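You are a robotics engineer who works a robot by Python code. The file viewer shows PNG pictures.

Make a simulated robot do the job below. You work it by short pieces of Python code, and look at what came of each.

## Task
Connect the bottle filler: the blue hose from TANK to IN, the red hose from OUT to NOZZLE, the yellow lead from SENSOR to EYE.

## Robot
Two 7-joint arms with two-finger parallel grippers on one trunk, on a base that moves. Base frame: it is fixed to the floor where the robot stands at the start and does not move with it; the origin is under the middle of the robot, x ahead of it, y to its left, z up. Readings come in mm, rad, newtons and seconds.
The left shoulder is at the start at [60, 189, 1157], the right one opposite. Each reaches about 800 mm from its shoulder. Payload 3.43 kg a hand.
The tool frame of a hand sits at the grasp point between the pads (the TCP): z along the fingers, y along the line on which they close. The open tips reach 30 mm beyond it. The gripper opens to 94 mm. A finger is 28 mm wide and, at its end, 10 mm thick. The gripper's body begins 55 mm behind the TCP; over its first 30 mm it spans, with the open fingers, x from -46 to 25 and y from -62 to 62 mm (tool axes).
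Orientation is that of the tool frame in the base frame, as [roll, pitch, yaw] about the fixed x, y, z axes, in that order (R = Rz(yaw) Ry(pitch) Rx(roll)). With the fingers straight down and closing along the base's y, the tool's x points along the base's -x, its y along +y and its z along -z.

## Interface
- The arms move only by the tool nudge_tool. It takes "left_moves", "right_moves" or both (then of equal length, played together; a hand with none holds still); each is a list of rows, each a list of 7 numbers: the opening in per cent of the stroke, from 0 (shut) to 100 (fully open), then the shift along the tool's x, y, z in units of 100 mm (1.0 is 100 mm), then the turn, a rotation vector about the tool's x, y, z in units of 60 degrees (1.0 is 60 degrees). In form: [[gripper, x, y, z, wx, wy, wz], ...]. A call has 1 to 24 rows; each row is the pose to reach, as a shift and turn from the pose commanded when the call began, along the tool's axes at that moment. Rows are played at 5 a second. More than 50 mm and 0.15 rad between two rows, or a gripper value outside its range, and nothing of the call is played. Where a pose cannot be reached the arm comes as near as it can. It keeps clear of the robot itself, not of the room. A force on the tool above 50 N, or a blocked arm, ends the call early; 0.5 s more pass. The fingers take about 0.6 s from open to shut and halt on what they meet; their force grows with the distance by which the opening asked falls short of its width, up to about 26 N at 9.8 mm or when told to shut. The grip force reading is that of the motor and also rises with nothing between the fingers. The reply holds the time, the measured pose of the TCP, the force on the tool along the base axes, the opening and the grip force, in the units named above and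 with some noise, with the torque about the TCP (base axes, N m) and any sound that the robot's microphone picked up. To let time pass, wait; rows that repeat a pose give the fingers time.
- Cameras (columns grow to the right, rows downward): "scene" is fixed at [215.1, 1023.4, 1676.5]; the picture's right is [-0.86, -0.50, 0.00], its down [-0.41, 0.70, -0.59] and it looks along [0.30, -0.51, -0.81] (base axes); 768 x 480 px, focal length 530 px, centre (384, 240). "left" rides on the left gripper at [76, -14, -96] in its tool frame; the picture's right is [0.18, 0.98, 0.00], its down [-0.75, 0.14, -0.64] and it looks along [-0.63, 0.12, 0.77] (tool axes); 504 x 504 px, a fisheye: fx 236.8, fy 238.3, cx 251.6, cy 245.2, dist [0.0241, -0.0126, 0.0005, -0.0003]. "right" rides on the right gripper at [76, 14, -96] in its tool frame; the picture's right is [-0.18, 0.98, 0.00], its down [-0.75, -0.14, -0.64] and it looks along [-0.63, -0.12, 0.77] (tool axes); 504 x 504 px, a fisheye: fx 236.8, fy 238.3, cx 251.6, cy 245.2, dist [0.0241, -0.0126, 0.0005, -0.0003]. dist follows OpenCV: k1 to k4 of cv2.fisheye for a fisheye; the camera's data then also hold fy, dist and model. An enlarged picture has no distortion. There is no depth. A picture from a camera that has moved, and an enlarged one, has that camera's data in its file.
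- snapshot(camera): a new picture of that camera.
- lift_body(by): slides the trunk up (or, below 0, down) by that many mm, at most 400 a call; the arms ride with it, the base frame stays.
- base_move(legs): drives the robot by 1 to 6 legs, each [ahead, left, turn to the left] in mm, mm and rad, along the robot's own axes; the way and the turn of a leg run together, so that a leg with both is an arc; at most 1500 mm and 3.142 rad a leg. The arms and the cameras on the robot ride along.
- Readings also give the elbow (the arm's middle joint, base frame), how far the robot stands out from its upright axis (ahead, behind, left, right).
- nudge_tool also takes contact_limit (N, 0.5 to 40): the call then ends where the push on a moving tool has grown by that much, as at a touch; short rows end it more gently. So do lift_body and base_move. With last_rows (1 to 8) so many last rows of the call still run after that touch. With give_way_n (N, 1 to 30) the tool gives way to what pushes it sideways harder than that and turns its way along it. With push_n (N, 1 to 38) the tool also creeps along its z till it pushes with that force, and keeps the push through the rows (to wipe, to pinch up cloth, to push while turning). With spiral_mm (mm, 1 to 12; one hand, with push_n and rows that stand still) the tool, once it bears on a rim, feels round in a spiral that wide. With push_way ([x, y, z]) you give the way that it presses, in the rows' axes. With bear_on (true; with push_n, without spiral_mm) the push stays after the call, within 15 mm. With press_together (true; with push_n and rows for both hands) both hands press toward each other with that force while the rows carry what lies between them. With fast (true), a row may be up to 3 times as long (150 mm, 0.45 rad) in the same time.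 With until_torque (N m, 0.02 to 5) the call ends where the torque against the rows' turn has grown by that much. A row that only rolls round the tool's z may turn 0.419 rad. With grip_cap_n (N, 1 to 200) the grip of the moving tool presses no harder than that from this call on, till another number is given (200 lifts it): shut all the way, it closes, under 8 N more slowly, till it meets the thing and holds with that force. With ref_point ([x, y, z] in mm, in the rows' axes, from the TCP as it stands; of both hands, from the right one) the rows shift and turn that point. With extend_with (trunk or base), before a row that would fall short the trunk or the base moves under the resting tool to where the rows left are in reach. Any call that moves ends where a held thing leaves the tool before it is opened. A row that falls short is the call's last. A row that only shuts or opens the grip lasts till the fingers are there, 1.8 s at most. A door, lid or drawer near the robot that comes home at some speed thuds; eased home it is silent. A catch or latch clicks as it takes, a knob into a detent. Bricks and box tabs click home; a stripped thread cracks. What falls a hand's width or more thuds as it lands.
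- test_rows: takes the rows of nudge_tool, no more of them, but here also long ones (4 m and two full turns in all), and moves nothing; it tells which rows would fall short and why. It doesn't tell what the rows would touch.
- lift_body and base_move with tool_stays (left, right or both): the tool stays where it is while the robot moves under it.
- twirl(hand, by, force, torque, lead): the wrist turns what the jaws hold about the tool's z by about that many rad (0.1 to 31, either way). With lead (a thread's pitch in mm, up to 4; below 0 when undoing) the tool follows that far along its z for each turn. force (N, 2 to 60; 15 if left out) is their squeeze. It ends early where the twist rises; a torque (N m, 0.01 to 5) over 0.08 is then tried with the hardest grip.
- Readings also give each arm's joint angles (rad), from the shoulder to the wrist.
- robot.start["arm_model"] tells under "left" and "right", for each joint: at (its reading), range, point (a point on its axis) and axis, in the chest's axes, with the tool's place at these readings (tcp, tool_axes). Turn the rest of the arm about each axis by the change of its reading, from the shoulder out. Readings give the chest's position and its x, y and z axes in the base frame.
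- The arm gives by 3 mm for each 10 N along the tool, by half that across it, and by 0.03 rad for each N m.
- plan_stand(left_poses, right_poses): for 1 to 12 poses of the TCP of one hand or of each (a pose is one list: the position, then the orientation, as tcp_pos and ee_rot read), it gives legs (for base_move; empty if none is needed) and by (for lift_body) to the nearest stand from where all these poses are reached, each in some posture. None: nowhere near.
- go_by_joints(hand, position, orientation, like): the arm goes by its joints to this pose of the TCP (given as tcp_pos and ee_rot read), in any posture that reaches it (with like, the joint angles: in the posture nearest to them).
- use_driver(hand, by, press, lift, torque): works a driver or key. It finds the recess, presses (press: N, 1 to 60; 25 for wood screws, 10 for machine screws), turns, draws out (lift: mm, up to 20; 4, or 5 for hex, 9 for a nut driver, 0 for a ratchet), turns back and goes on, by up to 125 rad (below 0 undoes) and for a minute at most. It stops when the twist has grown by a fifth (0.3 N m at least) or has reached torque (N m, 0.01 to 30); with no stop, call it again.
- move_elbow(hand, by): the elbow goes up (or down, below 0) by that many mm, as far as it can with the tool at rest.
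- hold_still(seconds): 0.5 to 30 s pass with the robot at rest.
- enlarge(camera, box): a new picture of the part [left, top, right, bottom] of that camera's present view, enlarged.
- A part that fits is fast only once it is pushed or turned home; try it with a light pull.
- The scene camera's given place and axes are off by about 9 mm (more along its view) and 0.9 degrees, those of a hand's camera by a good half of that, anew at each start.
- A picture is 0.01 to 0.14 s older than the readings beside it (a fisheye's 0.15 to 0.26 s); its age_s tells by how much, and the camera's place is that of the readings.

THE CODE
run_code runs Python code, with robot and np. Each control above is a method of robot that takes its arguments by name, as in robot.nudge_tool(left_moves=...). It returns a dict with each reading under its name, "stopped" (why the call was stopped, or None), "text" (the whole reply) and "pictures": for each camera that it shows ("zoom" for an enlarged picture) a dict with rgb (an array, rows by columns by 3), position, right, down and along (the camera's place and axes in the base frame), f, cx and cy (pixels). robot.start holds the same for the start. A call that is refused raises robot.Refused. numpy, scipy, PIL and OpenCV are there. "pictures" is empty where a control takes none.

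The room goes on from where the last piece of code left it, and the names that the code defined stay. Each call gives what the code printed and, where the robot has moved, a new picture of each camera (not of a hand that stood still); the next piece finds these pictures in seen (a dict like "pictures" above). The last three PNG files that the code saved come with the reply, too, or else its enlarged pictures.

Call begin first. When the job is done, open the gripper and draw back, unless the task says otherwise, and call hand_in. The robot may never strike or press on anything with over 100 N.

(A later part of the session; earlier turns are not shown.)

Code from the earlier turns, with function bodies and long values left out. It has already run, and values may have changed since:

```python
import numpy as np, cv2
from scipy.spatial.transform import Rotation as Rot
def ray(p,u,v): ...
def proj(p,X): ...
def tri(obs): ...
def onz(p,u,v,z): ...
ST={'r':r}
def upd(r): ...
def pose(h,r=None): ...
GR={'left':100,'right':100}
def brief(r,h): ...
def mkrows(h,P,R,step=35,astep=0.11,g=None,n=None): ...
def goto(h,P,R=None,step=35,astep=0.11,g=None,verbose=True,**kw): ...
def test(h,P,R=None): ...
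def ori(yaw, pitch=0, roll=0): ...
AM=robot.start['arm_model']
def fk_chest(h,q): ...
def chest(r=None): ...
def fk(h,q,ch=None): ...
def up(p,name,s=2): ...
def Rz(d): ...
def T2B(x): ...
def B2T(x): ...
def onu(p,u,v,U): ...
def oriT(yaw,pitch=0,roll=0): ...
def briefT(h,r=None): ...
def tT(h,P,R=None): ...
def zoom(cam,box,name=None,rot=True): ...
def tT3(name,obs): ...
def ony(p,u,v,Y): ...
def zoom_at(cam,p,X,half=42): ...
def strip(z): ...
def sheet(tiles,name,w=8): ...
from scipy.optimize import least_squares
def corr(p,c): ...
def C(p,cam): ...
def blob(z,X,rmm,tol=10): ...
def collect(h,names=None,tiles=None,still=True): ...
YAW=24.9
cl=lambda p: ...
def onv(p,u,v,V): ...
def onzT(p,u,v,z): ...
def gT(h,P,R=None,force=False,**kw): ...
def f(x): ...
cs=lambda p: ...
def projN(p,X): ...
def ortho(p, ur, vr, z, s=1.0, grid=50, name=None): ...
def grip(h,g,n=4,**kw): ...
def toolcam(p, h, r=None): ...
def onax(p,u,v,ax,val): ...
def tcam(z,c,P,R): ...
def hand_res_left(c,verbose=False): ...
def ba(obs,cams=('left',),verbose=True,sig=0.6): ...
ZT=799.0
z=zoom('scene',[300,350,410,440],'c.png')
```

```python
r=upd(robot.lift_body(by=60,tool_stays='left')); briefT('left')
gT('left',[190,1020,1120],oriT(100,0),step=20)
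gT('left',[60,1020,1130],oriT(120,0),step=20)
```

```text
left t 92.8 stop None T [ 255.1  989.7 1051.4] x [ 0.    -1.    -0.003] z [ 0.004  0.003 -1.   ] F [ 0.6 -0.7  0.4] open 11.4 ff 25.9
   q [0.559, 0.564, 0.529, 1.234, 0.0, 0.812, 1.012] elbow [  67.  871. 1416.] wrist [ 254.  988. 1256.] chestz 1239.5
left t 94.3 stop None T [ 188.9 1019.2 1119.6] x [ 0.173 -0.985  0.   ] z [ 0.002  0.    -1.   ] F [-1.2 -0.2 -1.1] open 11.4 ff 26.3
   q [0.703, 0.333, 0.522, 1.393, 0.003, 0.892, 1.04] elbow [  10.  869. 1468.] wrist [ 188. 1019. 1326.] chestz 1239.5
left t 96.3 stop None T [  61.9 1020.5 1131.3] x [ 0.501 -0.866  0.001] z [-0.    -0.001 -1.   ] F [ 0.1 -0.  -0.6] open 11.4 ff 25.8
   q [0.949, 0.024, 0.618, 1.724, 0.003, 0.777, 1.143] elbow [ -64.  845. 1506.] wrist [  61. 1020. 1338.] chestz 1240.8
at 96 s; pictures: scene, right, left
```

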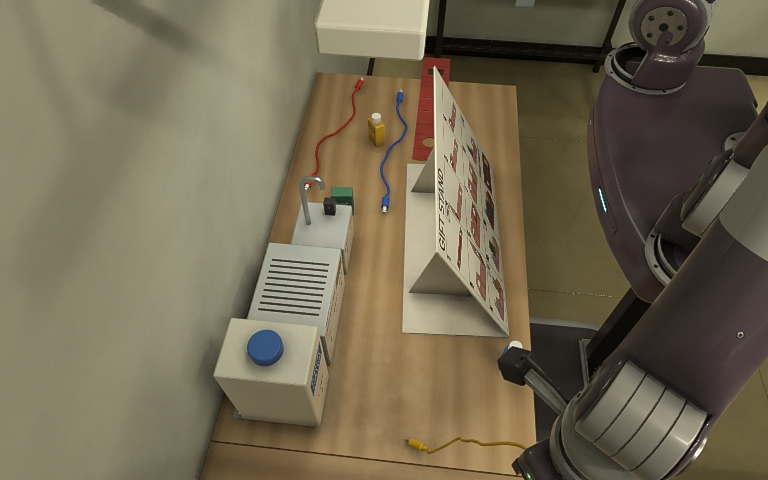

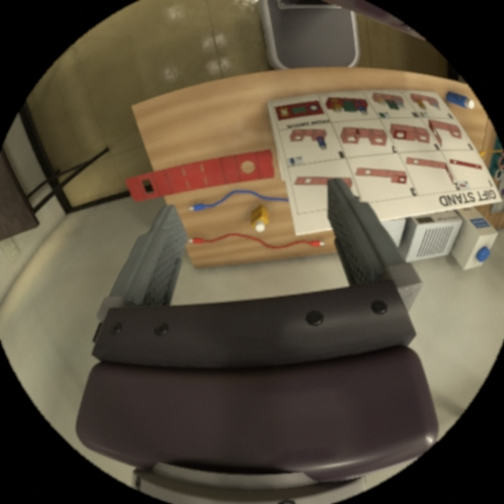

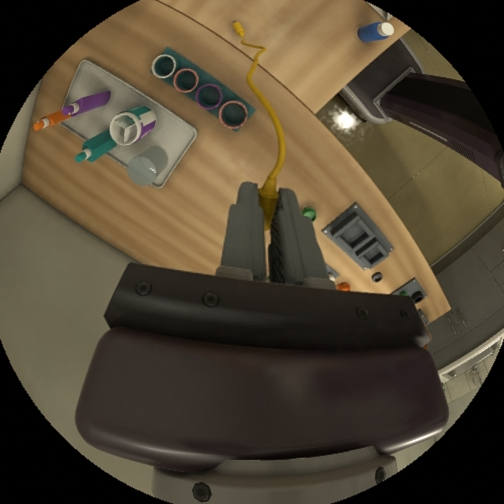

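```python
gT('left',[-70,1060,1115],oriT(125,0),step=15)
p=robot.snapshot(camera='left')['pictures']['left']
ortho(cl(p),(-200,350),(750,1350),ZT+5,1.5,50,'a.png');
```

```text
left t 101.4 stop None T [ -70.5 1060.3 1113.2] x [ 0.573 -0.82  -0.003] z [-0.001  0.003 -1.   ] F [-0.2 -0.4 -1.1] open 11.4 ff 26.0
   q [1.36, -0.007, 0.658, 1.794, 0.0, 0.693, 0.822] elbow [-112.  863. 1505.] wrist [ -70. 1058. 1320.] chestz 1240.8
at 101 s; pictures: scene, left, a.png
```

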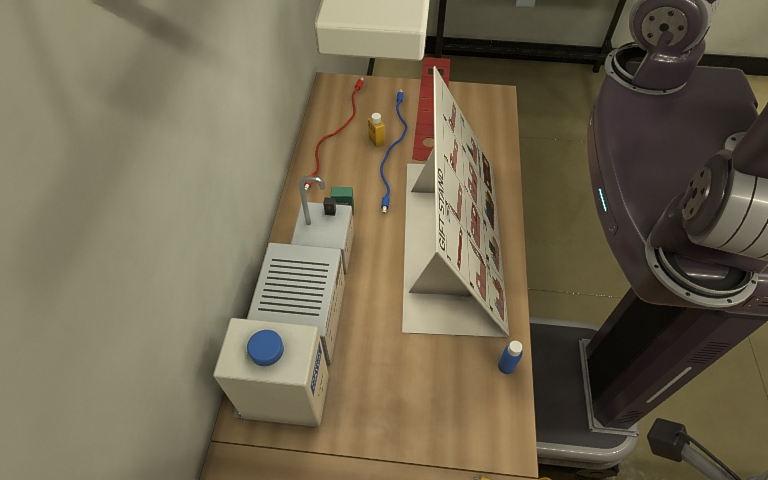

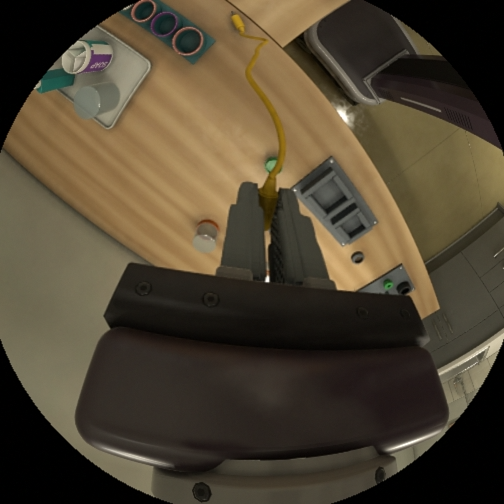

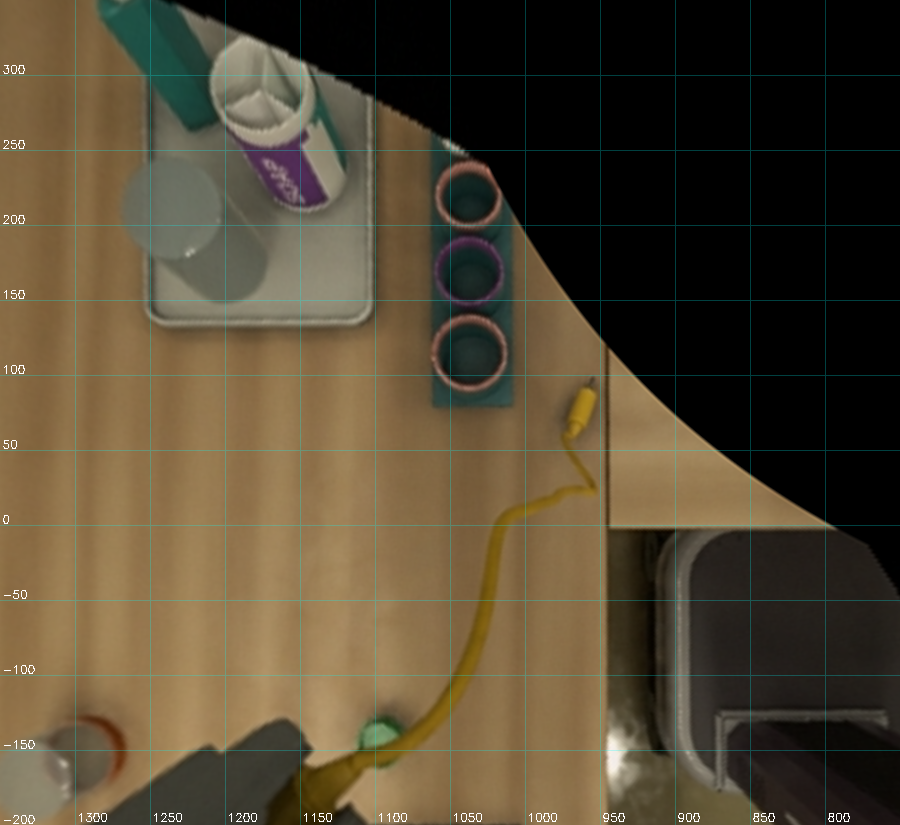

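```python
gT('left',[-95,1100,1110],oriT(120,0),step=15)
r=upd(robot.base_move(legs=[[0,70,0]])); print(r['stopped'],B2T(list(r['robot x, y, heading'][:2])+[0])); briefT('left')
gT('left',[-60,1230,1010],oriT(105,0),step=15)
r=upd(robot.lift_body(by=-70)); briefT('left')
gT('left',[-40,1300,870],oriT(95,0),step=15)
p=robot.snapshot(camera='left')['pictures']['left']
ortho(cl(p),(-200,350),(750,1400),ZT+5,1.5,50,'a.png');
```

```text
left t 102.8 stop None T [ -94.9 1099.1 1109.7] x [ 0.504 -0.864  0.009] z [ 0.005 -0.008 -1.   ] F [-1.  -0.7  0.3] open 11.4 ff 26.3
   q [1.452, 0.119, 0.621, 1.662, 0.007, 0.747, 0.641] elbow [-121.  893. 1492.] wrist [ -96. 1099. 1316.] chestz 1240.5
None [-197.707  624.12     0.   ]
left t 104.4 stop None T [ -94.6 1170.2 1108.6] x [ 0.494 -0.869  0.009] z [ 0.003 -0.009 -1.   ] F [ 0.8  1.3 -0.3] open 11.4 ff 26.1
   q [1.452, 0.115, 0.621, 1.665, 0.005, 0.744, 0.635] elbow [-122.  965. 1492.] wrist [ -97. 1171. 1315.] chestz 1240.3
left t 106.9 stop None T [ -61.  1227.8 1011.5] x [ 0.261 -0.965 -0.003] z [-0.002  0.002 -1.   ] F [-0.3 -1.4 -0.4] open 11.4 ff 25.6
   q [1.382, 0.497, 0.635, 1.381, -0.007, 0.625, 0.457] elbow [ -95. 1042. 1416.] wrist [ -60. 1226. 1218.] chestz 1240.2
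left t 108.4 stop None T [ -60.1 1228.4  942.4] x [ 0.261 -0.965 -0.003] z [-0.002  0.002 -1.   ] F [-0.1 -0.9 -0.3] open 11.4 ff 25.8
   q [1.384, 0.494, 0.642, 1.372, -0.007, 0.628, 0.456] elbow [ -95. 1042. 1346.] wrist [ -60. 1227. 1148.] chestz 1170.0
left t 110.4 stop None T [ -41.  1298.8  870.1] x [ 0.084 -0.996 -0.002] z [ 0.003  0.002 -1.   ] F [ 0.1  0.6 -1. ] open 11.4 ff 26.5
   q [1.374, 0.929, 0.496, 0.99, 0.003, 0.724, 0.279] elbow [ -82. 1096. 1254.] wrist [ -42. 1298. 1075.] chestz 1170.0
at 110 s; pictures: scene, right, left, a.png
```

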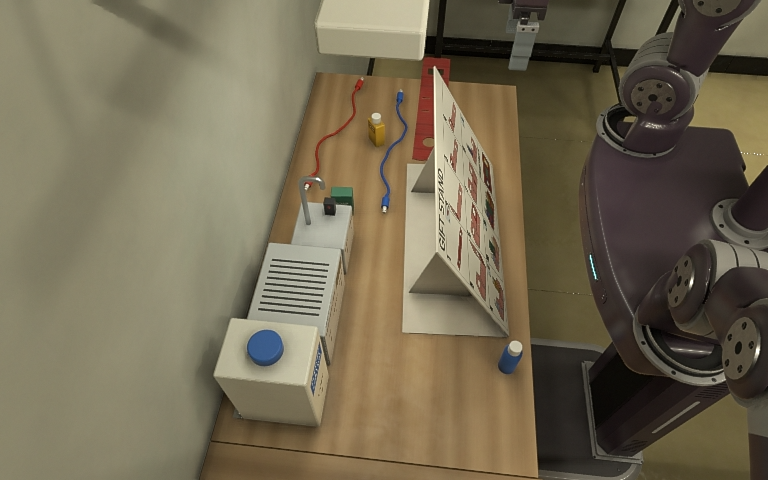

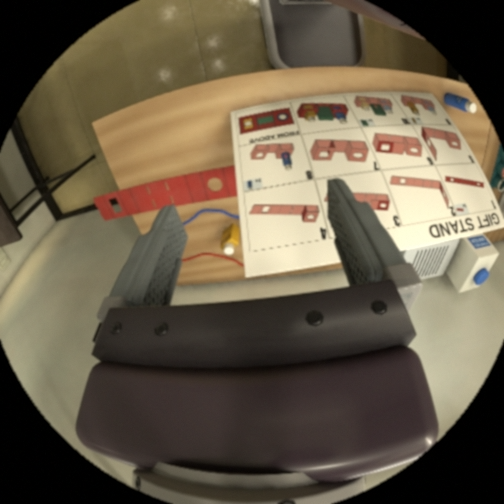

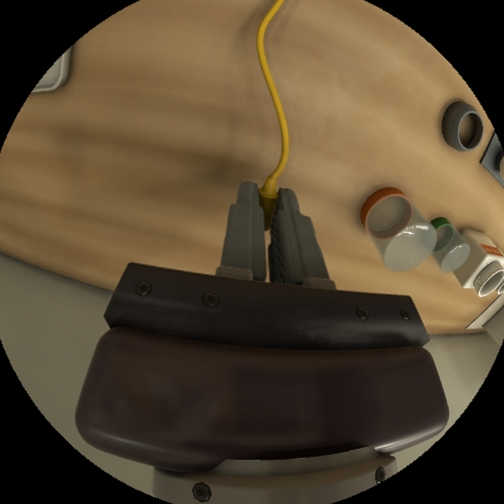

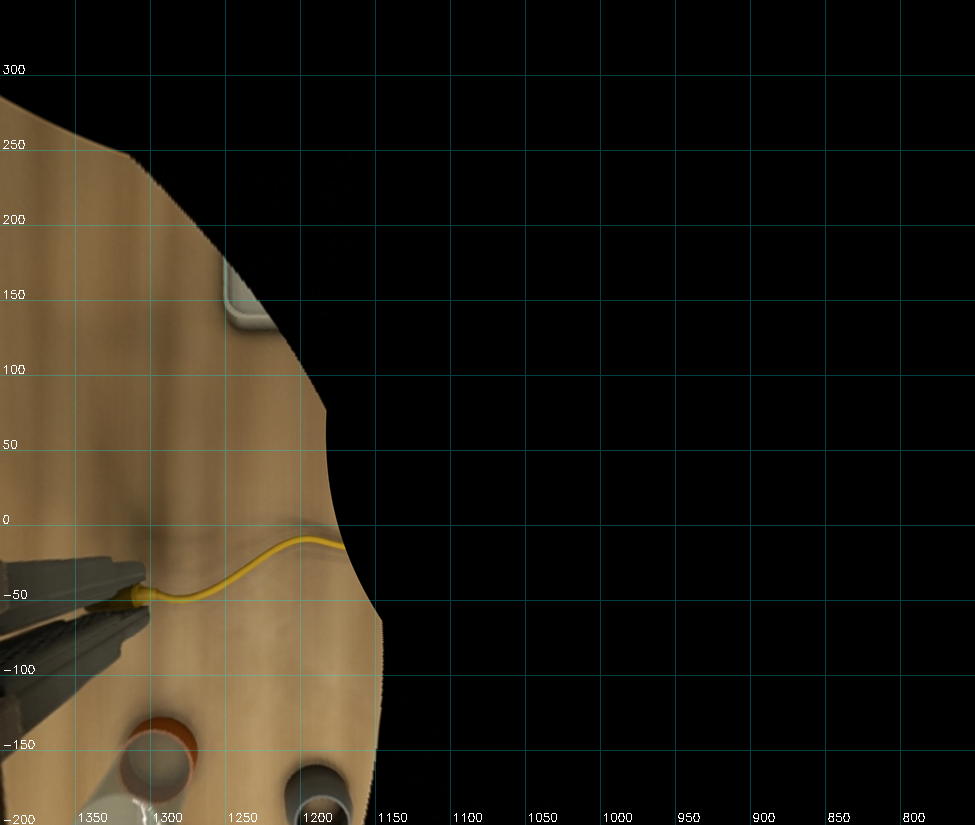

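```python
gT('left',[-38,1305,843],oriT(95,0),step=15)
r=gT('left',[-38,1306,832.5],oriT(95,0),step=3,contact_limit=5)
grip('left',40)
gT('left',[-38,1300,930],oriT(95,0),step=20)
gT('left',[-20,1150,1060],oriT(95,0),g=100)
p=robot.snapshot(camera='left')['pictures']['left']
ortho(cl(p),(-200,350),(750,1400),ZT+5,1.5,50,'a.png');
```

```text
left t 111.4 stop None T [ -38.5 1305.5  842.3] x [ 0.086 -0.996 -0.002] z [ 0.003  0.002 -1.   ] F [ 1.   0.9 -0.3] open 11.4 ff 26.2
   q [1.372, 1.035, 0.469, 0.913, 0.003, 0.721, 0.281] elbow [ -80. 1104. 1227.] wrist [ -39. 1305. 1048.] chestz 1170.0
left t 112.7 stop None T [ -36.9 1307.8  832.2] x [ 0.092 -0.996  0.002] z [-0.002 -0.002 -1.   ] F [-0.1 -0.7  0.6] open 11.4 ff 26.0
   q [1.368, 1.07, 0.461, 0.89, -0.003, 0.721, 0.297] elbow [ -78. 1106. 1218.] wrist [ -37. 1306. 1038.] chestz 1170.0
left t 113.9 stop None T [ -36.7 1306.7  832.3] x [ 0.092 -0.996  0.002] z [-0.004 -0.002 -1.   ] F [ 0.1 -0.5  0.1] open 37.6 ff 0.0
   q [1.368, 1.07, 0.461, 0.89, -0.003, 0.721, 0.297] elbow [ -78. 1106. 1218.] wrist [ -37. 1306. 1038.] chestz 1170.0
left t 115.6 stop None T [ -37.6 1300.1  929.5] x [ 0.08  -0.997  0.   ] z [-0.002 -0.    -1.   ] F [0.1 0.3 0.3] open 37.6 ff 0.0
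   q [1.367, 0.798, 0.469, 1.054, -0.003, 0.819, 0.288] elbow [ -83. 1083. 1296.] wrist [ -38. 1300. 1137.] chestz 1170.6
left t 117.4 stop None T [ -21.2 1148.6 1059.4] x [ 0.09  -0.996 -0.005] z [-0.002  0.005 -1.   ] F [ 0.6 -0.1  1. ] open 94.1 ff 0.1
   q [1.232, 0.075, 0.602, 1.674, -0.003, 0.787, 0.431] elbow [ -94.  942. 1431.] wrist [ -22. 1147. 1266.] chestz 1170.7
at 117 s; pictures: scene, left, a.png
```

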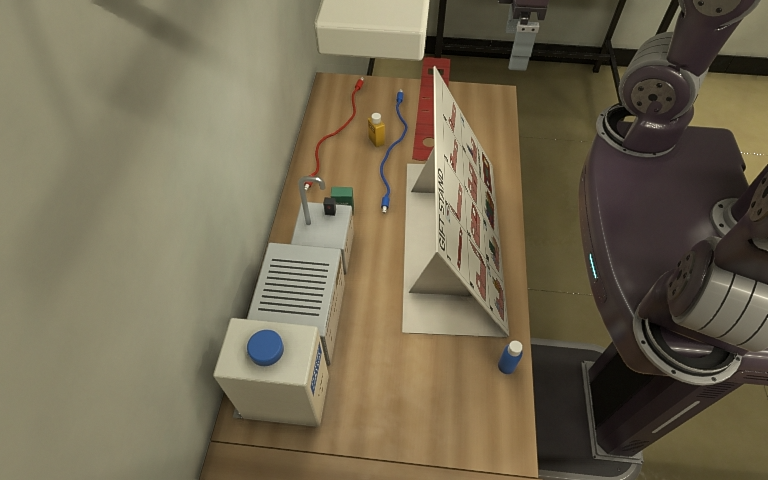

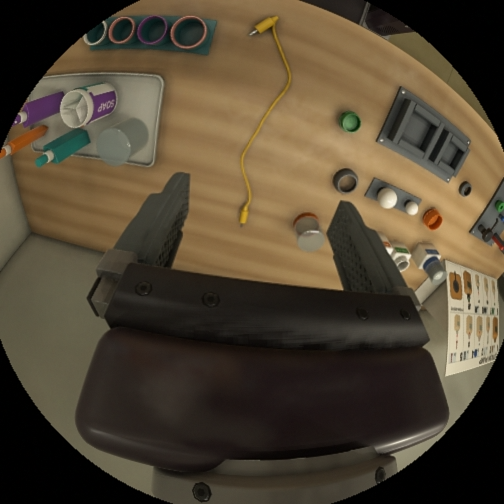

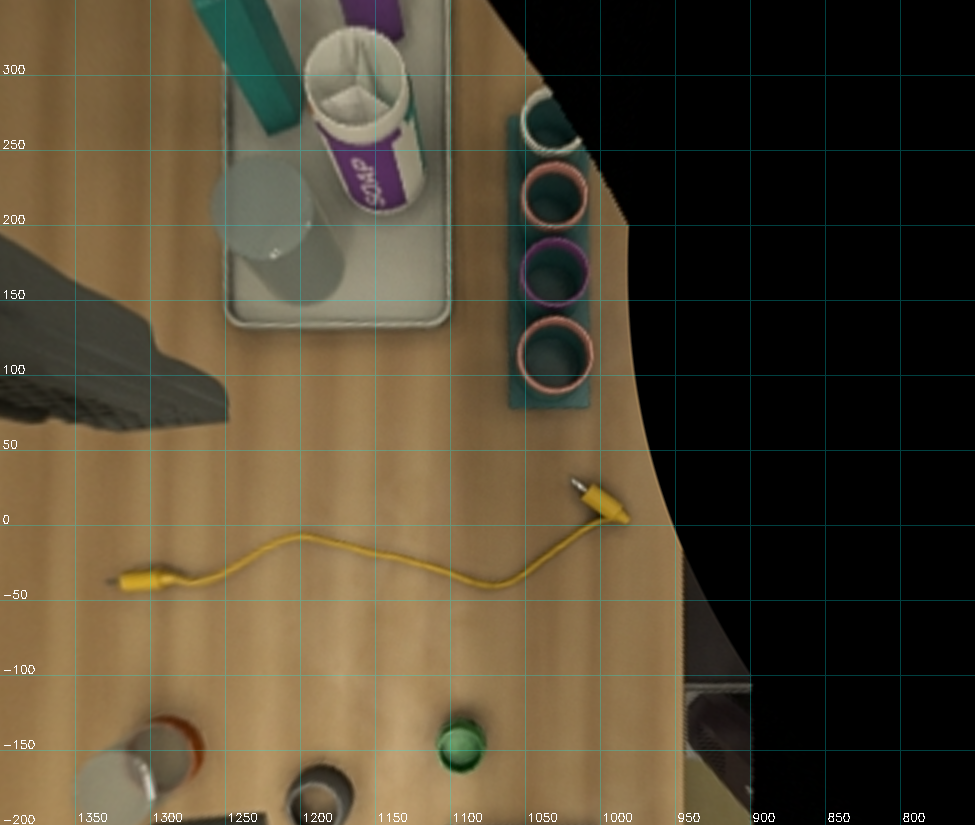

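```python
def boxpts(lo,hi,st=6):
    ax=[np.linspace(lo[i],hi[i],max(2,int((hi[i]-lo[i])/st)+1)) for i in range(3)]
    G=np.stack(np.meshgrid(*ax,indexing='ij'),-1).reshape(-1,3)
    m=np.any((np.abs(G-np.array(lo))<1e-6)|(np.abs(G-np.array(hi))<1e-6),1); return G[m]
def quad(a,b,c,d,st=6):
    a,b,c,d=[np.array(x,float) for x in(a,b,c,d)]
    n=int(np.linalg.norm(b-a)/st)+2; m=int(np.linalg.norm(d-a)/st)+2
    s,t=np.meshgrid(np.linspace(0,1,n),np.linspace(0,1,m)); s=s.reshape(-1,1); t=t.reshape(-1,1)
    return (1-t)*((1-s)*a+s*b)+t*((1-s)*d+s*c)
ENV={'sign':quad([36,708,800],[62,286,800],[213,292,1066],[188,718,1066]),
'gus1':quad([47,631,800],[222,631,800],[162,631,1010],[160,631,1010]),
'gus2':quad([62,376,800],[238,376,800],[178,376,1010],[176,376,1010]),
'tank':boxpts([344.5,815,799],[485,906,989]),'tankcap':boxpts([390,835,989],[440,885,1010]),
'pump':boxpts([344.5,632,799],[485,798,919]),'nozz':boxpts([344.5,506,799],[455,612,892]),
'eye':boxpts([372,508,890],[400,532,925]),'faucet':np.vstack([boxpts([425,555,890],[441,572,1020]),boxpts([374,555,995],[441,572,1026])]),
'soap':boxpts([352,440,799],[405,478,875]),'ybottle':boxpts([318,195,799],[355,248,890]),'bbottle':boxpts([20,750,799],[52,783,884]),
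'lamp':boxpts([217,90,1493],[300,900,1530],10),'wall':quad([519,-100,800],[519,1500,800],[519,1500,1500],[519,-100,1500],15),
'brk':np.vstack([boxpts([300,190,1490],[519,215,1515],10),boxpts([300,785,1490],[519,810,1515],10)])}
def sdf_box(X,lo,hi):
    c=(np.array(lo)+hi)/2; h=(np.array(hi)-lo)/2; d=np.abs(X-c)-h
    return np.linalg.norm(np.maximum(d,0),axis=1)+np.minimum(d.max(1),0)
def sdf_cap(X,a,b,r):
    ab=b-a; t=np.clip((X-a)@ab/max(ab@ab,1e-9),0,1); return np.linalg.norm(X-a-t[:,None]*ab,axis=1)-r
def clear(h,PT,RT,ptsT=None,op=30,top=4,pr=True):
    # PT, RT: TCP pose in table frame; ptsT joint points in table frame
    out=[]; sy=-1 if h=='left' else 1
    for n,X in ENV.items():
        Xt=(X-PT)@RT; w=op/2
        parts={'finger':np.minimum(sdf_box(Xt,[-14,-w-11,0],[14,w+11,30]),sdf_box(Xt,[-15,-w-17,-55],[15,w+17,0])),
        'body':sdf_box(Xt,[-25,-max(48,w+15),-125],[25,max(48,w+15),-55]),'block':sdf_box(Xt,[-46,-21,-105],[-25,21,-55]),
        'cam':np.linalg.norm(Xt-[85,sy*18,-108],axis=1)-33,'camarm':sdf_cap(Xt,np.array([30,0,-130.]),np.array([85,sy*18,-120.]),14),
        'flange':sdf_cap(Xt,np.array([0,0,-150.]),np.array([0,0,-205.]),42),'wrist':np.linalg.norm(Xt-[0,0,-205],axis=1)-46}
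        if ptsT is not None:
            parts['forearm']=sdf_cap(X,ptsT[5],ptsT[4],38); parts['elbow']=np.minimum(sdf_cap(X,ptsT[4],ptsT[3],58),sdf_cap(X,ptsT[3],ptsT[2],58)); parts['upper']=sdf_cap(X,ptsT[2],ptsT[1],62)
        for k,d in parts.items(): out.append((round(float(d.min())),k,n))
    out.sort()
    if pr: print('   clear',out[:top])
    return out
def clear_now(h,**kw):
    r=ST['r']; P,R=pose(h); _,_,pts,_=fk(h,r[h+'_joint angles'])
    return clear(h,B2T(P),Rz(YAW).T@R,np.array([B2T(p) for p in pts]),op=r[h+'_opening'],**kw)
def ik(h,PT,R,q0,ch,q3=None):
    lo,hi=np.array(AM[h]['range']).T; Pb=T2B(PT)
    def f(q):
        P,Rr,_,_=fk(h,q,ch)
        e=list((P-Pb))+list(Rot.from_matrix(Rr@R.T).as_rotvec()*200)
        return np.array(e+(list((q-q0)*0.5) if q3 is None else [(q[2]-q3)*3]+list((q-q0)*0.05)))
    s=least_squares(f,np.clip(q0,lo+1e-3,hi-1e-3),bounds=(lo,hi))
    _,_,pts,_=fk(h,s.x,ch)
    return s.x,np.linalg.norm(s.fun[:6]),np.array([B2T(p) for p in pts])
def chT(u,v,z): return T2B([u,v,z]),Rz(YAW)
for bu,bv,bz in[(-200,480,1180),(-200,480,1260),(-150,480,1200),(-150,480,1280),(-120,480,1250)]:
  for q3 in (0.2,0.8):
    print(bu,bv,bz,q3)
    for P,o in[([288,410,834],(90,21)),([300,861,874],(0,21))]:
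        q,e,pts=ik('left',P,oriT(*o),np.array([0,.7,.5,1,0,.5,.5]),chT(bu,bv,bz),q3)
        print('  ',q.round(2),round(e,1),clear('left',np.array(P),Rz(YAW).T@oriT(*o),pts,pr=False)[:3])
```

```text
-200 480 1180 0.2
   [-0.66  1.5  -0.2   1.1  -0.35  0.96  2.45] 9.6 [(-4, 'forearm', 'sign'), (15, 'cam', 'ybottle'), (24, 'body', 'gus2')]
   [ 0.48  0.95  0.2   1.64  1.4   0.17 -1.85] 0.0 [(21, 'block', 'tank'), (21, 'finger', 'tank'), (41, 'body', 'tank')]
-200 480 1180 0.8
   [-0.66  1.49 -0.19  1.1  -0.35  0.96  2.45] 9.6 [(-4, 'forearm', 'sign'), (15, 'cam', 'ybottle'), (24, 'body', 'gus2')]
   [ 0.48  0.66  0.8   1.2   0.83  0.23 -1.28] 0.0 [(21, 'block', 'tank'), (21, 'finger', 'tank'), (41, 'body', 'tank')]
-200 480 1260 0.2
   [-0.66  1.75 -0.21  0.85 -0.35  0.96  2.45] 11.7 [(-5, 'forearm', 'sign'), (15, 'cam', 'ybottle'), (24, 'body', 'gus2')]
   [ 0.48  1.18  0.2   1.49  1.9   0.18 -2.36] 0.0 [(21, 'block', 'tank'), (21, 'finger', 'tank'), (41, 'body', 'tank')]
-200 480 1260 0.8
   [-0.66  1.74 -0.2   0.84 -0.35  0.96  2.45] 11.7 [(-5, 'forearm', 'sign'), (15, 'cam', 'ybottle'), (24, 'body', 'gus2')]
   [ 0.48  0.91  0.8   1.03  1.17  0.18 -1.62] 0.0 [(21, 'block', 'tank'), (21, 'finger', 'tank'), (41, 'body', 'tank')]
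-150 480 1200 0.2
   [-0.72  1.3   0.2   1.   -0.34  0.92  2.54] 0.0 [(11, 'forearm', 'sign'), (15, 'cam', 'ybottle'), (24, 'body', 'gus2')]
   [ 0.55  0.95  0.2   1.81 -0.95 -0.23  0.42] 0.0 [(21, 'block', 'tank'), (21, 'finger', 'tank'), (41, 'body', 'tank')]
-150 480 1200 0.8
   [-0.72  1.21  0.42  0.83 -0.33  0.96  2.52] 0.2 [(8, 'forearm', 'sign'), (15, 'cam', 'ybottle'), (24, 'body', 'gus2')]
   [ 0.55  0.65  0.8   1.39 -1.5  -0.19  0.99] 0.0 [(21, 'block', 'tank'), (21, 'finger', 'tank'), (41, 'body', 'tank')]
-150 480 1280 0.2
   [-0.72  1.57  0.2   0.69 -0.34  0.95  2.52] 0.0 [(9, 'forearm', 'sign'), (15, 'cam', 'ybottle'), (24, 'body', 'gus2')]
   [ 0.55  1.2   0.2   1.64 -0.72 -0.29  0.18] 0.0 [(21, 'block', 'tank'), (21, 'finger', 'tank'), (41, 'body', 'tank')]
-150 480 1280 0.8
   [-0.72  1.55  0.26  0.65 -0.33  0.96  2.52] 0.3 [(8, 'forearm', 'sign'), (15, 'cam', 'ybottle'), (24, 'body', 'gus2')]
   [ 0.55  0.91  0.8   1.21 -1.11 -0.21  0.59] 0.0 [(21, 'block', 'tank'), (21, 'finger', 'tank'), (41, 'body', 'tank')]
-120 480 1250 0.2
   [-0.76  1.39  0.2   1.02 -0.36  0.82  2.62] 0.0 [(15, 'cam', 'ybottle'), (19, 'forearm', 'sign'), (24, 'body', 'gus2')]
   [ 0.59  1.09  0.2   1.82 -0.64 -0.34  0.05] 0.0 [(21, 'block', 'tank'), (21, 'finger', 'tank'), (41, 'body', 'tank')]
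-120 480 1250 0.8
   [-0.76  1.23  0.72  0.52 -0.32  0.96  2.55] 0.0 [(10, 'forearm', 'sign'), (15, 'cam', 'ybottle'), (24, 'body', 'gus2')]
   [ 0.59  0.78  0.8   1.41 -0.93 -0.25  0.35] 0.0 [(21, 'block', 'tank'), (21, 'finger', 'tank'), (41, 'body', 'tank')]
at 117 s; pictures: none, as the robot has not moved
```

```python
S1=seen['scene']
for z in (1000,1050,1100): print(z,onzT(cs(S1),582,190,z).round(0),onzT(cs(S1),605,320,z).round(0),onzT(cs(S1),640,378,z).round(0))
print('column',onzT(cs(S1),585,362,230).round(0),onzT(cs(S1),600,458,230).round(0))
for bu,bv,bz in[(-100,400,1200),(-100,480,1200),(-70,400,1200),(-70,480,1200),(-70,400,1150),(-70,320,1200)]:
  for q3 in (0.2,0.8):
    print(bu,bv,bz,q3)
    for P,o in[([288,410,834],(90,21)),([288,410,930],(90,21))]:
        q,e,pts=ik('left',P,oriT(*o),np.array([0,.7,.5,1,0,.5,.5]),chT(bu,bv,bz),q3)
        print('  ',q.round(2),round(e,1),pts[3].round(0),[c for c in clear('left',np.array(P),Rz(YAW).T@oriT(*o),pts,pr=False) if c[1] in('forearm','elbow','wrist')][:2])
for bu,bv,bz in[(-260,560,1150),(-200,560,1100),(-260,480,1150),(-200,480,1100),(-150,400,1100)]:
  for q3 in (0.5,1.0):
    for P,o in[([300,861,874],(0,21))]:
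        q,e,pts=ik('left',P,oriT(*o),np.array([0,.7,.5,1,0,.5,-.5]),chT(bu,bv,bz),q3)
        print(bu,bv,bz,q3,q.round(2),round(e,1),pts[3].round(0),[c for c in clear('left',np.array(P),Rz(YAW).T@oriT(*o),pts,pr=False) if c[1] in('forearm','elbow','wrist')][:2])
```

```text
1000 [ -59.  518. 1000.] [ -65.  767. 1000.] [-100.  850. 1000.]
1050 [ -39.  564. 1050.] [ -45.  795. 1050.] [ -77.  872. 1050.]
1100 [ -19.  610. 1100.] [ -24.  823. 1100.] [ -54.  895. 1100.]
column [-303.  479.  230.] [-312.  745.  230.]
-100 400 1200 0.2
   [-0.65  1.12  0.2   1.54 -0.54  0.58  2.72] 0.0 [ 201.  402. 1275.] [(29, 'forearm', 'sign'), (42, 'wrist', 'sign')]
   [-0.65  0.85  0.2   1.68 -0.46  0.7   2.62] 0.0 [ 176.  422. 1355.] [(49, 'wrist', 'sign'), (57, 'forearm', 'sign')]
-100 400 1200 0.8
   [-0.65  0.85  0.8   1.09 -0.46  0.69  2.62] 0.0 [ 177.  421. 1260.] [(23, 'forearm', 'sign'), (42, 'wrist', 'sign')]
   [-0.65  0.55  0.8   1.25 -0.4   0.81  2.54] 0.0 [ 154.  438. 1336.] [(49, 'wrist', 'sign'), (57, 'forearm', 'sign')]
-100 480 1200 0.2
   [-0.79  1.21  0.2   1.25 -0.36  0.78  2.66] 0.0 [ 178.  447. 1249.] [(22, 'forearm', 'sign'), (42, 'wrist', 'sign')]
   [-0.79  0.95  0.2   1.4  -0.33  0.88  2.61] 0.0 [ 162.  463. 1327.] [(49, 'wrist', 'sign'), (57, 'forearm', 'sign')]
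-100 480 1200 0.8
   [-0.79  0.97  0.8   0.74 -0.32  0.92  2.59] 0.0 [ 156.  469. 1224.] [(14, 'forearm', 'sign'), (42, 'wrist', 'sign')]
   [-0.79  0.76  0.62  1.09 -0.31  0.96  2.58] 0.1 [ 150.  475. 1312.] [(49, 'wrist', 'sign'), (57, 'forearm', 'sign')]
-70 400 1200 0.2
   [-0.7   1.09  0.2   1.65 -0.59  0.52  2.83] 0.0 [ 221.  393. 1284.] [(33, 'forearm', 'sign'), (42, 'wrist', 'sign')]
   [-0.7   0.81  0.2   1.79 -0.48  0.64  2.7 ] 0.0 [ 194.  415. 1365.] [(49, 'wrist', 'sign'), (57, 'forearm', 'sign')]
-70 400 1200 0.8
   [-0.7   0.8   0.8   1.21 -0.49  0.62  2.71] 0.0 [ 197.  413. 1271.] [(28, 'forearm', 'sign'), (42, 'wrist', 'sign')]
   [-0.7   0.5   0.8   1.37 -0.41  0.75  2.61] 0.0 [ 172.  434. 1348.] [(49, 'wrist', 'sign'), (57, 'forearm', 'sign')]
-70 480 1200 0.2
   [-0.84  1.17  0.2   1.37 -0.37  0.71  2.73] 0.0 [ 196.  439. 1261.] [(27, 'forearm', 'sign'), (42, 'wrist', 'sign')]
   [-0.84  0.9   0.2   1.52 -0.33  0.82  2.67] 0.0 [ 178.  458. 1339.] [(49, 'wrist', 'sign'), (57, 'forearm', 'sign')]
-70 480 1200 0.8
   [-0.84  0.92  0.8   0.89 -0.33  0.84  2.66] 0.0 [ 175.  461. 1240.] [(21, 'forearm', 'sign'), (42, 'wrist', 'sign')]
   [-0.84  0.63  0.8   1.06 -0.3   0.95  2.62] 0.0 [ 160.  478. 1316.] [(49, 'wrist', 'sign'), (57, 'forearm', 'sign')]
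-70 400 1150 0.2
   [-0.7   0.94  0.2   1.74 -0.53  0.57  2.76] 0.0 [ 209.  403. 1278.] [(30, 'forearm', 'sign'), (42, 'wrist', 'sign')]
   [-0.7   0.67  0.2   1.82 -0.42  0.73  2.62] 0.0 [ 175.  432. 1350.] [(49, 'wrist', 'sign'), (57, 'forearm', 'sign')]
-70 400 1150 0.8
   [-0.7   0.64  0.8   1.31 -0.45  0.68  2.67] 0.0 [ 186.  422. 1263.] [(25, 'forearm', 'sign'), (42, 'wrist', 'sign')]
   [-0.7   0.36  0.8   1.41 -0.37  0.85  2.56] 0.0 [ 154.  449. 1330.] [(49, 'wrist', 'sign'), (57, 'forearm', 'sign')]
-70 320 1200 0.2
   [-0.52  0.97  0.37  1.74 -0.92  0.4   3.  ] 0.1 [ 244.  362. 1293.] [(37, 'forearm', 'sign'), (42, 'wrist', 'sign')]
   [-0.52  0.75  0.2   1.99 -0.72  0.49  2.78] 0.0 [ 213.  379. 1380.] [(49, 'wrist', 'sign'), (55, 'elbow', 'lamp')]
-70 320 1200 0.8
   [-0.52  0.74  0.8   1.44 -0.76  0.47  2.83] 0.0 [ 221.  375. 1287.] [(33, 'forearm', 'sign'), (42, 'wrist', 'sign')]
   [-0.52  0.42  0.8   1.6  -0.59  0.59  2.63] 0.0 [ 185.  395. 1367.] [(49, 'wrist', 'sign'), (57, 'forearm', 'sign')]
-260 560 1150 0.5 [ 0.26  0.77  0.5   1.33  0.46  0.21 -0.69] 0.0 [  62.  817. 1279.] [(95, 'wrist', 'tank'), (102, 'wrist', 'sign')]
-260 560 1150 1.0 [ 0.26  0.56  1.    0.89  0.28  0.35 -0.5 ] 0.0 [  34.  810. 1252.] [(95, 'wrist', 'tank'), (102, 'forearm', 'sign')]
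-200 560 1100 0.5 [ 0.3   0.52  0.5   1.66  0.76  0.15 -1.03] 0.0 [  81.  816. 1292.] [(95, 'wrist', 'tank'), (102, 'wrist', 'sign')]
-200 560 1100 1.0 [ 0.3   0.26  1.    1.28  0.41  0.27 -0.68] 0.0 [  53.  807. 1269.] [(95, 'wrist', 'tank'), (102, 'wrist', 'sign')]
-260 480 1150 0.5 [ 0.42  0.83  0.5   1.17  0.46  0.34 -0.84] 0.0 [  54.  783. 1262.] [(95, 'wrist', 'tank'), (99, 'forearm', 'sign')]
-260 480 1150 1.0 [ 0.42  0.65  1.    0.7   0.33  0.48 -0.69] 0.0 [  28.  771. 1230.] [(94, 'forearm', 'sign'), (95, 'wrist', 'tank')]
-200 480 1100 0.5 [ 0.48  0.58  0.5   1.51  0.65  0.28 -1.09] 0.0 [  75.  781. 1277.] [(95, 'wrist', 'tank'), (100, 'forearm', 'sign')]
-200 480 1100 1.0 [ 0.48  0.35  1.    1.11  0.45  0.4  -0.87] 0.0 [  50.  768. 1252.] [(95, 'forearm', 'sign'), (95, 'wrist', 'tank')]
-150 400 1100 0.5 [ 0.71  0.59  0.5   1.49  0.72  0.36 -1.36] 0.0 [  95.  748. 1275.] [(95, 'forearm', 'sign'), (95, 'wrist', 'tank')]
-150 400 1100 1.0 [ 0.71  0.36  1.    1.09  0.53  0.48 -1.16] 0.0 [  74.  730. 1250.] [(87, 'forearm', 'sign'), (95, 'wrist', 'tank')]
at 117 s; pictures: none, as the robot has not moved
```

```python
def baseT(): 
    b=ST['r']['robot x, y, heading']; p=B2T([b[0],b[1],0]); return p[0],p[1],np.degrees(b[2])-YAW
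def drive(u,v,**kw):
    bu,bv,hd=baseT(); d=Rz(-hd)@np.array([u-bu,v-bv,0])
    r=upd(robot.base_move(legs=[[float(d[0]),float(d[1]),float(np.radians(-hd)) if abs(hd)>0.4 else 0.]],**kw)); print('base',r['stopped'],np.round(baseT(),1),r['stands out'])
    if r['stopped']: raise RuntimeError(r['stopped'])
    return r
_old=briefT
def briefT(h,r=None):
    r=r or ST['r']
    p,R=pose(h,r); Rt=Rz(YAW).T@R
    P,_,pts,_=fk(h,r[h+'_joint angles'],chest(r))
    print(h,'t',r['clock'],'stop',r['stopped'],'T',B2T(p).round(1),'x',Rt[:,0].round(3),'z',Rt[:,2].round(3),'F',(Rz(YAW).T@np.array(r[h+'_force'])).round(1),'open',r[h+'_opening'],'ff',r[h+'_finger_force'])
    print('   q',np.round(r[h+'_joint angles'],2).tolist(),'elb',B2T(pts[3]).round(0),'cz',r['chest position'][2],clear_now(h,pr=False)[:3])
    for l in r['text'].split('\n'):
        if any(k in l.lower() for k in('sound','click','thud','heard','microphone')): print('   !!',l)
gT('right',[10,230,1155],oriT(-40,0))
gT('right',[-80,150,1155],oriT(-75,0))
r=upd(robot.lift_body(by=30))
gT('left',[90,1000,1120],oriT(80,0))
gT('left',[140,830,1130],oriT(60,0))
drive(-198,400); drive(-110,400)
briefT('left'); briefT('right')
```

```text
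right t 119.4 stop None T [  10.8  229.7 1155.4] x [-0.766  0.643  0.002] z [-0.004 -0.002 -1.   ] F [ 0.4  1.  -0.6] open 94.1 ff 0.1
   q [0.94, -0.02, -0.08, 2.3, -0.0, 0.95, -0.24] elb [-132.  423. 1491.] cz 1170.7 [(166, 'finger', 'sign'), (198, 'finger', 'gus2'), (198, 'wrist', 'lamp')]
right t 121.1 stop None T [ -80.6  148.6 1155.3] x [-0.257  0.966  0.006] z [ 0.009  0.009 -1.   ] F [0.3 0.9 0.6] open 94.1 ff 0.1
   q [1.38, 0.09, -0.07, 2.17, 0.01, 0.96, -0.07] elb [-131.  382. 1488.] cz 1170.9 [(265, 'finger', 'sign'), (273, 'elbow', 'lamp'), (282, 'wrist', 'lamp')]
left t 126.1 stop None T [  87.8  999.8 1120. ] x [-0.176 -0.984  0.   ] z [ 0.006 -0.001 -1.   ] F [ 0.1 -0.2  0.4] open 94.1 ff 0.1
   q [0.69, -0.09, 0.48, 1.97, 0.0, 0.77, 0.7] elb [ -79.  861. 1494.] cz 1201.7 [(176, 'elbow', 'lamp'), (177, 'forearm', 'lamp'), (189, 'wrist', 'lamp')]
left t 128.5 stop None T [ 142.1  828.7 1128.9] x [-0.504 -0.864  0.001] z [-0.009  0.004 -1.   ] F [ 0.3 -0.1 -1. ] open 94.1 ff 0.0
   q [0.06, -0.09, 0.41, 2.05, -0.0, 0.78, 0.99] elb [ -73.  814. 1505.] cz 1206.3 [(77, 'finger', 'sign'), (127, 'forearm', 'lamp'), (129, 'wrist', 'lamp')]
base None [-197.4  401.6    0. ] [401.0, 259.0, 265.0, 525.0]
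base None [-112.9  400.4   -0. ] [402.0, 260.0, 266.0, 523.0]
left t 132.4 stop None T [ 229.3  603.6 1129.9] x [-0.504 -0.863 -0.001] z [-0.006  0.005 -1.   ] F [ 0.3  0.3 -1.1] open 94.1 ff 0.1
   q [0.06, -0.09, 0.41, 2.05, -0.0, 0.78, 0.99] elb [  16.  589. 1503.] cz 1204.2 [(34, 'finger', 'sign'), (61, 'elbow', 'lamp'), (64, 'forearm', 'lamp')]
right t 132.4 stop None T [   6.5  -76.6 1184.9] x [-0.257  0.966  0.002] z [ 0.005  0.003 -1.   ] F [-0.6  0.8  0.5] open 94.1 ff 0.0
   q [1.37, 0.06, -0.01, 2.15, 0.01, 0.94, -0.07] elb [ -42.  156. 1520.] cz 1204.2 [(184, 'elbow', 'lamp'), (203, 'forearm', 'lamp'), (235, 'upper', 'lamp')]
at 132 s; pictures: scene, right, left
```

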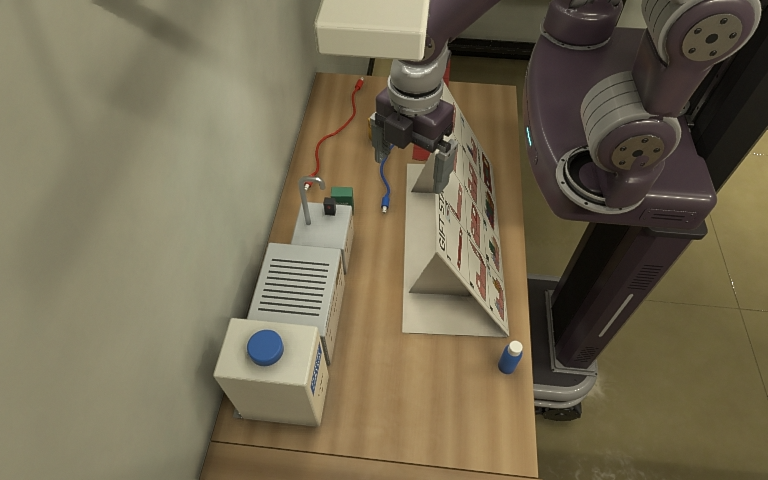

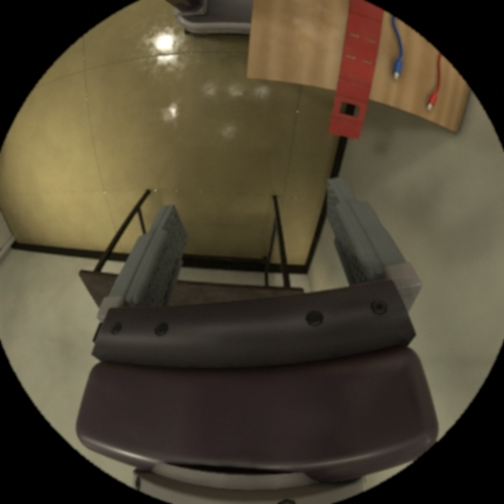

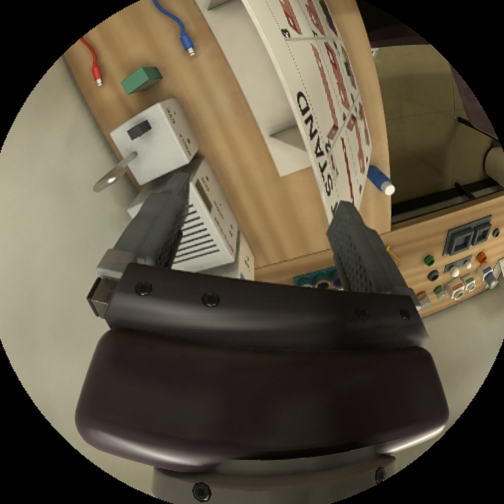

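```python
def sim(h,way,n=5,op=None,pr=True,ch=None):
    q=np.array(ST['r'][h+'_joint angles']); P0,R0_=pose(h); P0=B2T(P0); worst=[]
    op=op or max(ST['r'][h+'_opening'],10)
    for P,R in way:
        P=np.array(P,float); w=Rot.from_matrix(R0_.T@R).as_rotvec(); seg=[]
        for i in range(1,n+1):
            Pi=P0+(P-P0)*i/n; Ri=R0_@Rot.from_rotvec(w*i/n).as_matrix()
            q,e,pts=ik(h,Pi,Ri,q,ch or chest())
            seg+=clear(h,Pi,Rz(YAW).T@Ri,pts,op=op,pr=False)[:6]
        seg.sort(); u=[]
        for s_ in seg:
            if s_[1:] not in [x[1:] for x in u]: u.append(s_)
        if pr: print(' sim',P,q.round(2).tolist(),round(e,1),u[:3])
        worst+=u[:1]; P0,R0_=P,R
    return min(worst)[0]
def go(h,P,R=None,margin=12,**kw):
    if R is None: R=pose(h)[1]
    m=sim(h,[(P,R)],pr=False,n=4)
    if m<margin:
        sim(h,[(P,R)]); raise RuntimeError('clearance %s'%m)
    return gT(h,P,R,**kw)
grip('left',40)
sim('left',[([292,560,1110],oriT(90,0)),([295,470,1010],oriT(90,5)),([290,425,930],oriT(90,21)),([288,415,880],oriT(90,21)),([288,412,835],oriT(90,21))])
go('left',[292,560,1110],oriT(90,0))
go('left',[295,470,1010],oriT(90,5))
go('left',[290,425,930],oriT(90,21))
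r=upd(robot.hold_still(seconds=0.5))
z=zoom('left',[170,70,330,230],'a.png')
ortho(cl(z),(240,340),(370,480),ZT+8,6,10,'b.png');
```

```text
left t 133.7 stop None T [ 229.   603.9 1130.4] x [-0.504 -0.863 -0.001] z [-0.006  0.005 -1.   ] F [-0.1 -0.5 -0.5] open 37.4 ff 0.0
   q [0.06, -0.09, 0.41, 2.05, -0.0, 0.78, 0.99] elb [  16.  589. 1503.] cz 1204.2 [(35, 'finger', 'sign'), (61, 'elbow', 'lamp'), (64, 'forearm', 'lamp')]
 sim [ 292.  560. 1110.] [-0.07, 0.13, 0.4, 1.84, 0.0, 0.78, 1.64] 0.0 [(14, 'elbow', 'lamp'), (33, 'finger', 'sign'), (34, 'forearm', 'lamp')]
 sim [ 295.  470. 1010.] [-0.37, 0.37, 0.51, 1.72, -0.15, 0.58, 2.06] 0.0 [(17, 'elbow', 'lamp'), (37, 'forearm', 'lamp'), (43, 'body', 'sign')]
 sim [290. 425. 930.] [-0.6, 0.69, 0.54, 1.45, -0.46, 0.73, 2.55] 0.0 [(36, 'body', 'sign'), (40, 'flange', 'sign'), (42, 'finger', 'soap')]
 sim [288. 415. 880.] [-0.62, 0.83, 0.55, 1.35, -0.48, 0.68, 2.61] 0.0 [(32, 'finger', 'soap'), (32, 'wrist', 'sign'), (36, 'body', 'gus2')]
 sim [288. 412. 835.] [-0.63, 0.97, 0.56, 1.25, -0.5, 0.65, 2.64] 0.0 [(17, 'cam', 'ybottle'), (24, 'body', 'gus2'), (25, 'forearm', 'sign')]
left t 135.2 stop None T [ 291.9  559.3 1108.2] x [ 0.002 -1.    -0.003] z [-0.005  0.003 -1.   ] F [0.3 0.6 0. ] open 37.4 ff 0.0
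   q [-0.08, 0.13, 0.4, 1.84, -0.0, 0.78, 1.65] elb [  79.  574. 1482.] cz 1204.2 [(14, 'elbow', 'lamp'), (34, 'forearm', 'lamp'), (65, 'finger', 'sign')]
left t 136.6 stop None T [ 295.6  469.7 1012. ] x [-0.004 -0.997 -0.082] z [ 0.009  0.082 -0.997] F [-0.1  0.3 -0.3] open 37.4 ff 0.0
   q [-0.37, 0.36, 0.5, 1.74, -0.14, 0.56, 2.06] elb [ 135.  513. 1430.] cz 1204.1 [(43, 'body', 'sign'), (43, 'elbow', 'lamp'), (56, 'finger', 'sign')]
left t 137.9 stop None T [290.3 424.8 928.6] x [ 0.001 -0.932 -0.362] z [-0.004  0.362 -0.932] F [ 0.4 -0.3 -0.1] open 37.4 ff 0.0
   q [-0.6, 0.7, 0.53, 1.45, -0.46, 0.73, 2.56] elb [ 166.  435. 1347.] cz 1204.1 [(38, 'body', 'sign'), (40, 'flange', 'sign'), (41, 'finger', 'soap')]
at 138 s; pictures: scene, left, a.png, b.png
```

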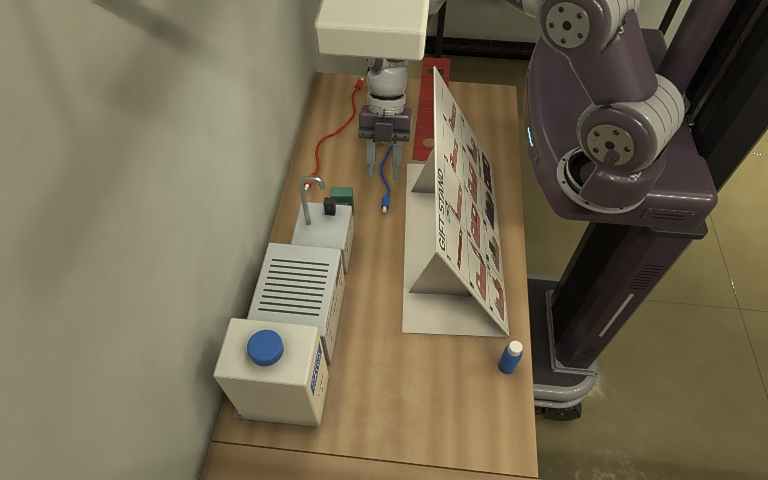

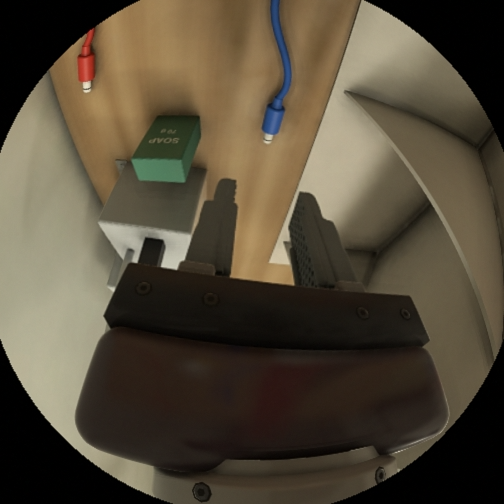

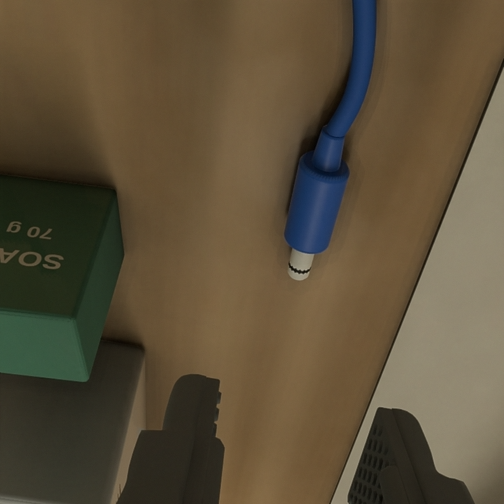

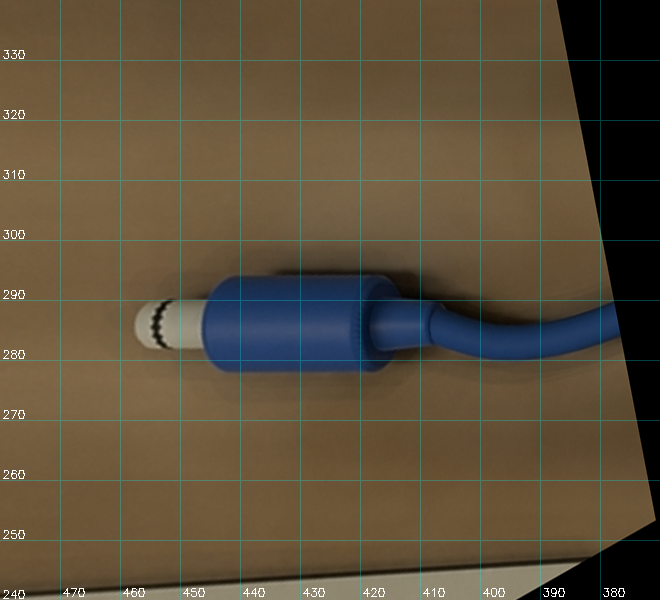

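```python
ZB1=z
def fine(h,P,R=None,tol=0.7,it=3,**kw):
    # settle on a pose by the measured readings
    if R is None: R=pose(h)[1]
    for i in range(it):
        p,Rm=pose(h); e=np.array(P)-B2T(p); a=np.linalg.norm(Rot.from_matrix(Rm.T@R).as_rotvec())
        if np.linalg.norm(e)<tol and a<0.008: break
        rows=mkrows(h,T2B(P),R,step=10); rows=rows+[rows[-1]]
        r=upd(robot.nudge_tool(**{h+'_moves':[[float(x) for x in rr] for rr in rows]},**kw))
        if r['stopped']: break
    briefT(h); return ST['r']
go('left',[286,414.6,850],oriT(90,21),g=36,step=20)
fine('left',[286,414.6,846],oriT(90,21))
r=upd(robot.hold_still(seconds=0.5))
z=zoom('left',[200,120,330,250],'a.png'); ZB2=z
ortho(cl(z),(240,340),(370,480),ZT+8,6,10,'b.png');
```

```text
left t 139.7 stop None T [285.  415.3 849.8] x [ 0.004 -0.934 -0.358] z [-0.001  0.358 -0.934] F [-0.1 -0.  -0.7] open 33.6 ff 0.0
   q [-0.63, 0.93, 0.54, 1.32, -0.5, 0.64, 2.65] elb [ 182.  414. 1285.] cz 1206.6 [(25, 'body', 'gus2'), (27, 'cam', 'ybottle'), (27, 'forearm', 'sign')]
left t 141.8 stop None T [286.  414.1 845.5] x [ 0.001 -0.932 -0.362] z [-0.002  0.362 -0.932] F [-0.2  0.1 -0.1] open 33.6 ff 0.0
   q [-0.63, 0.95, 0.54, 1.3, -0.5, 0.64, 2.65] elb [ 183.  413. 1279.] cz 1206.5 [(23, 'cam', 'ybottle'), (25, 'body', 'gus2'), (26, 'forearm', 'sign')]
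at 142 s; pictures: scene, left, a.png, b.png
```

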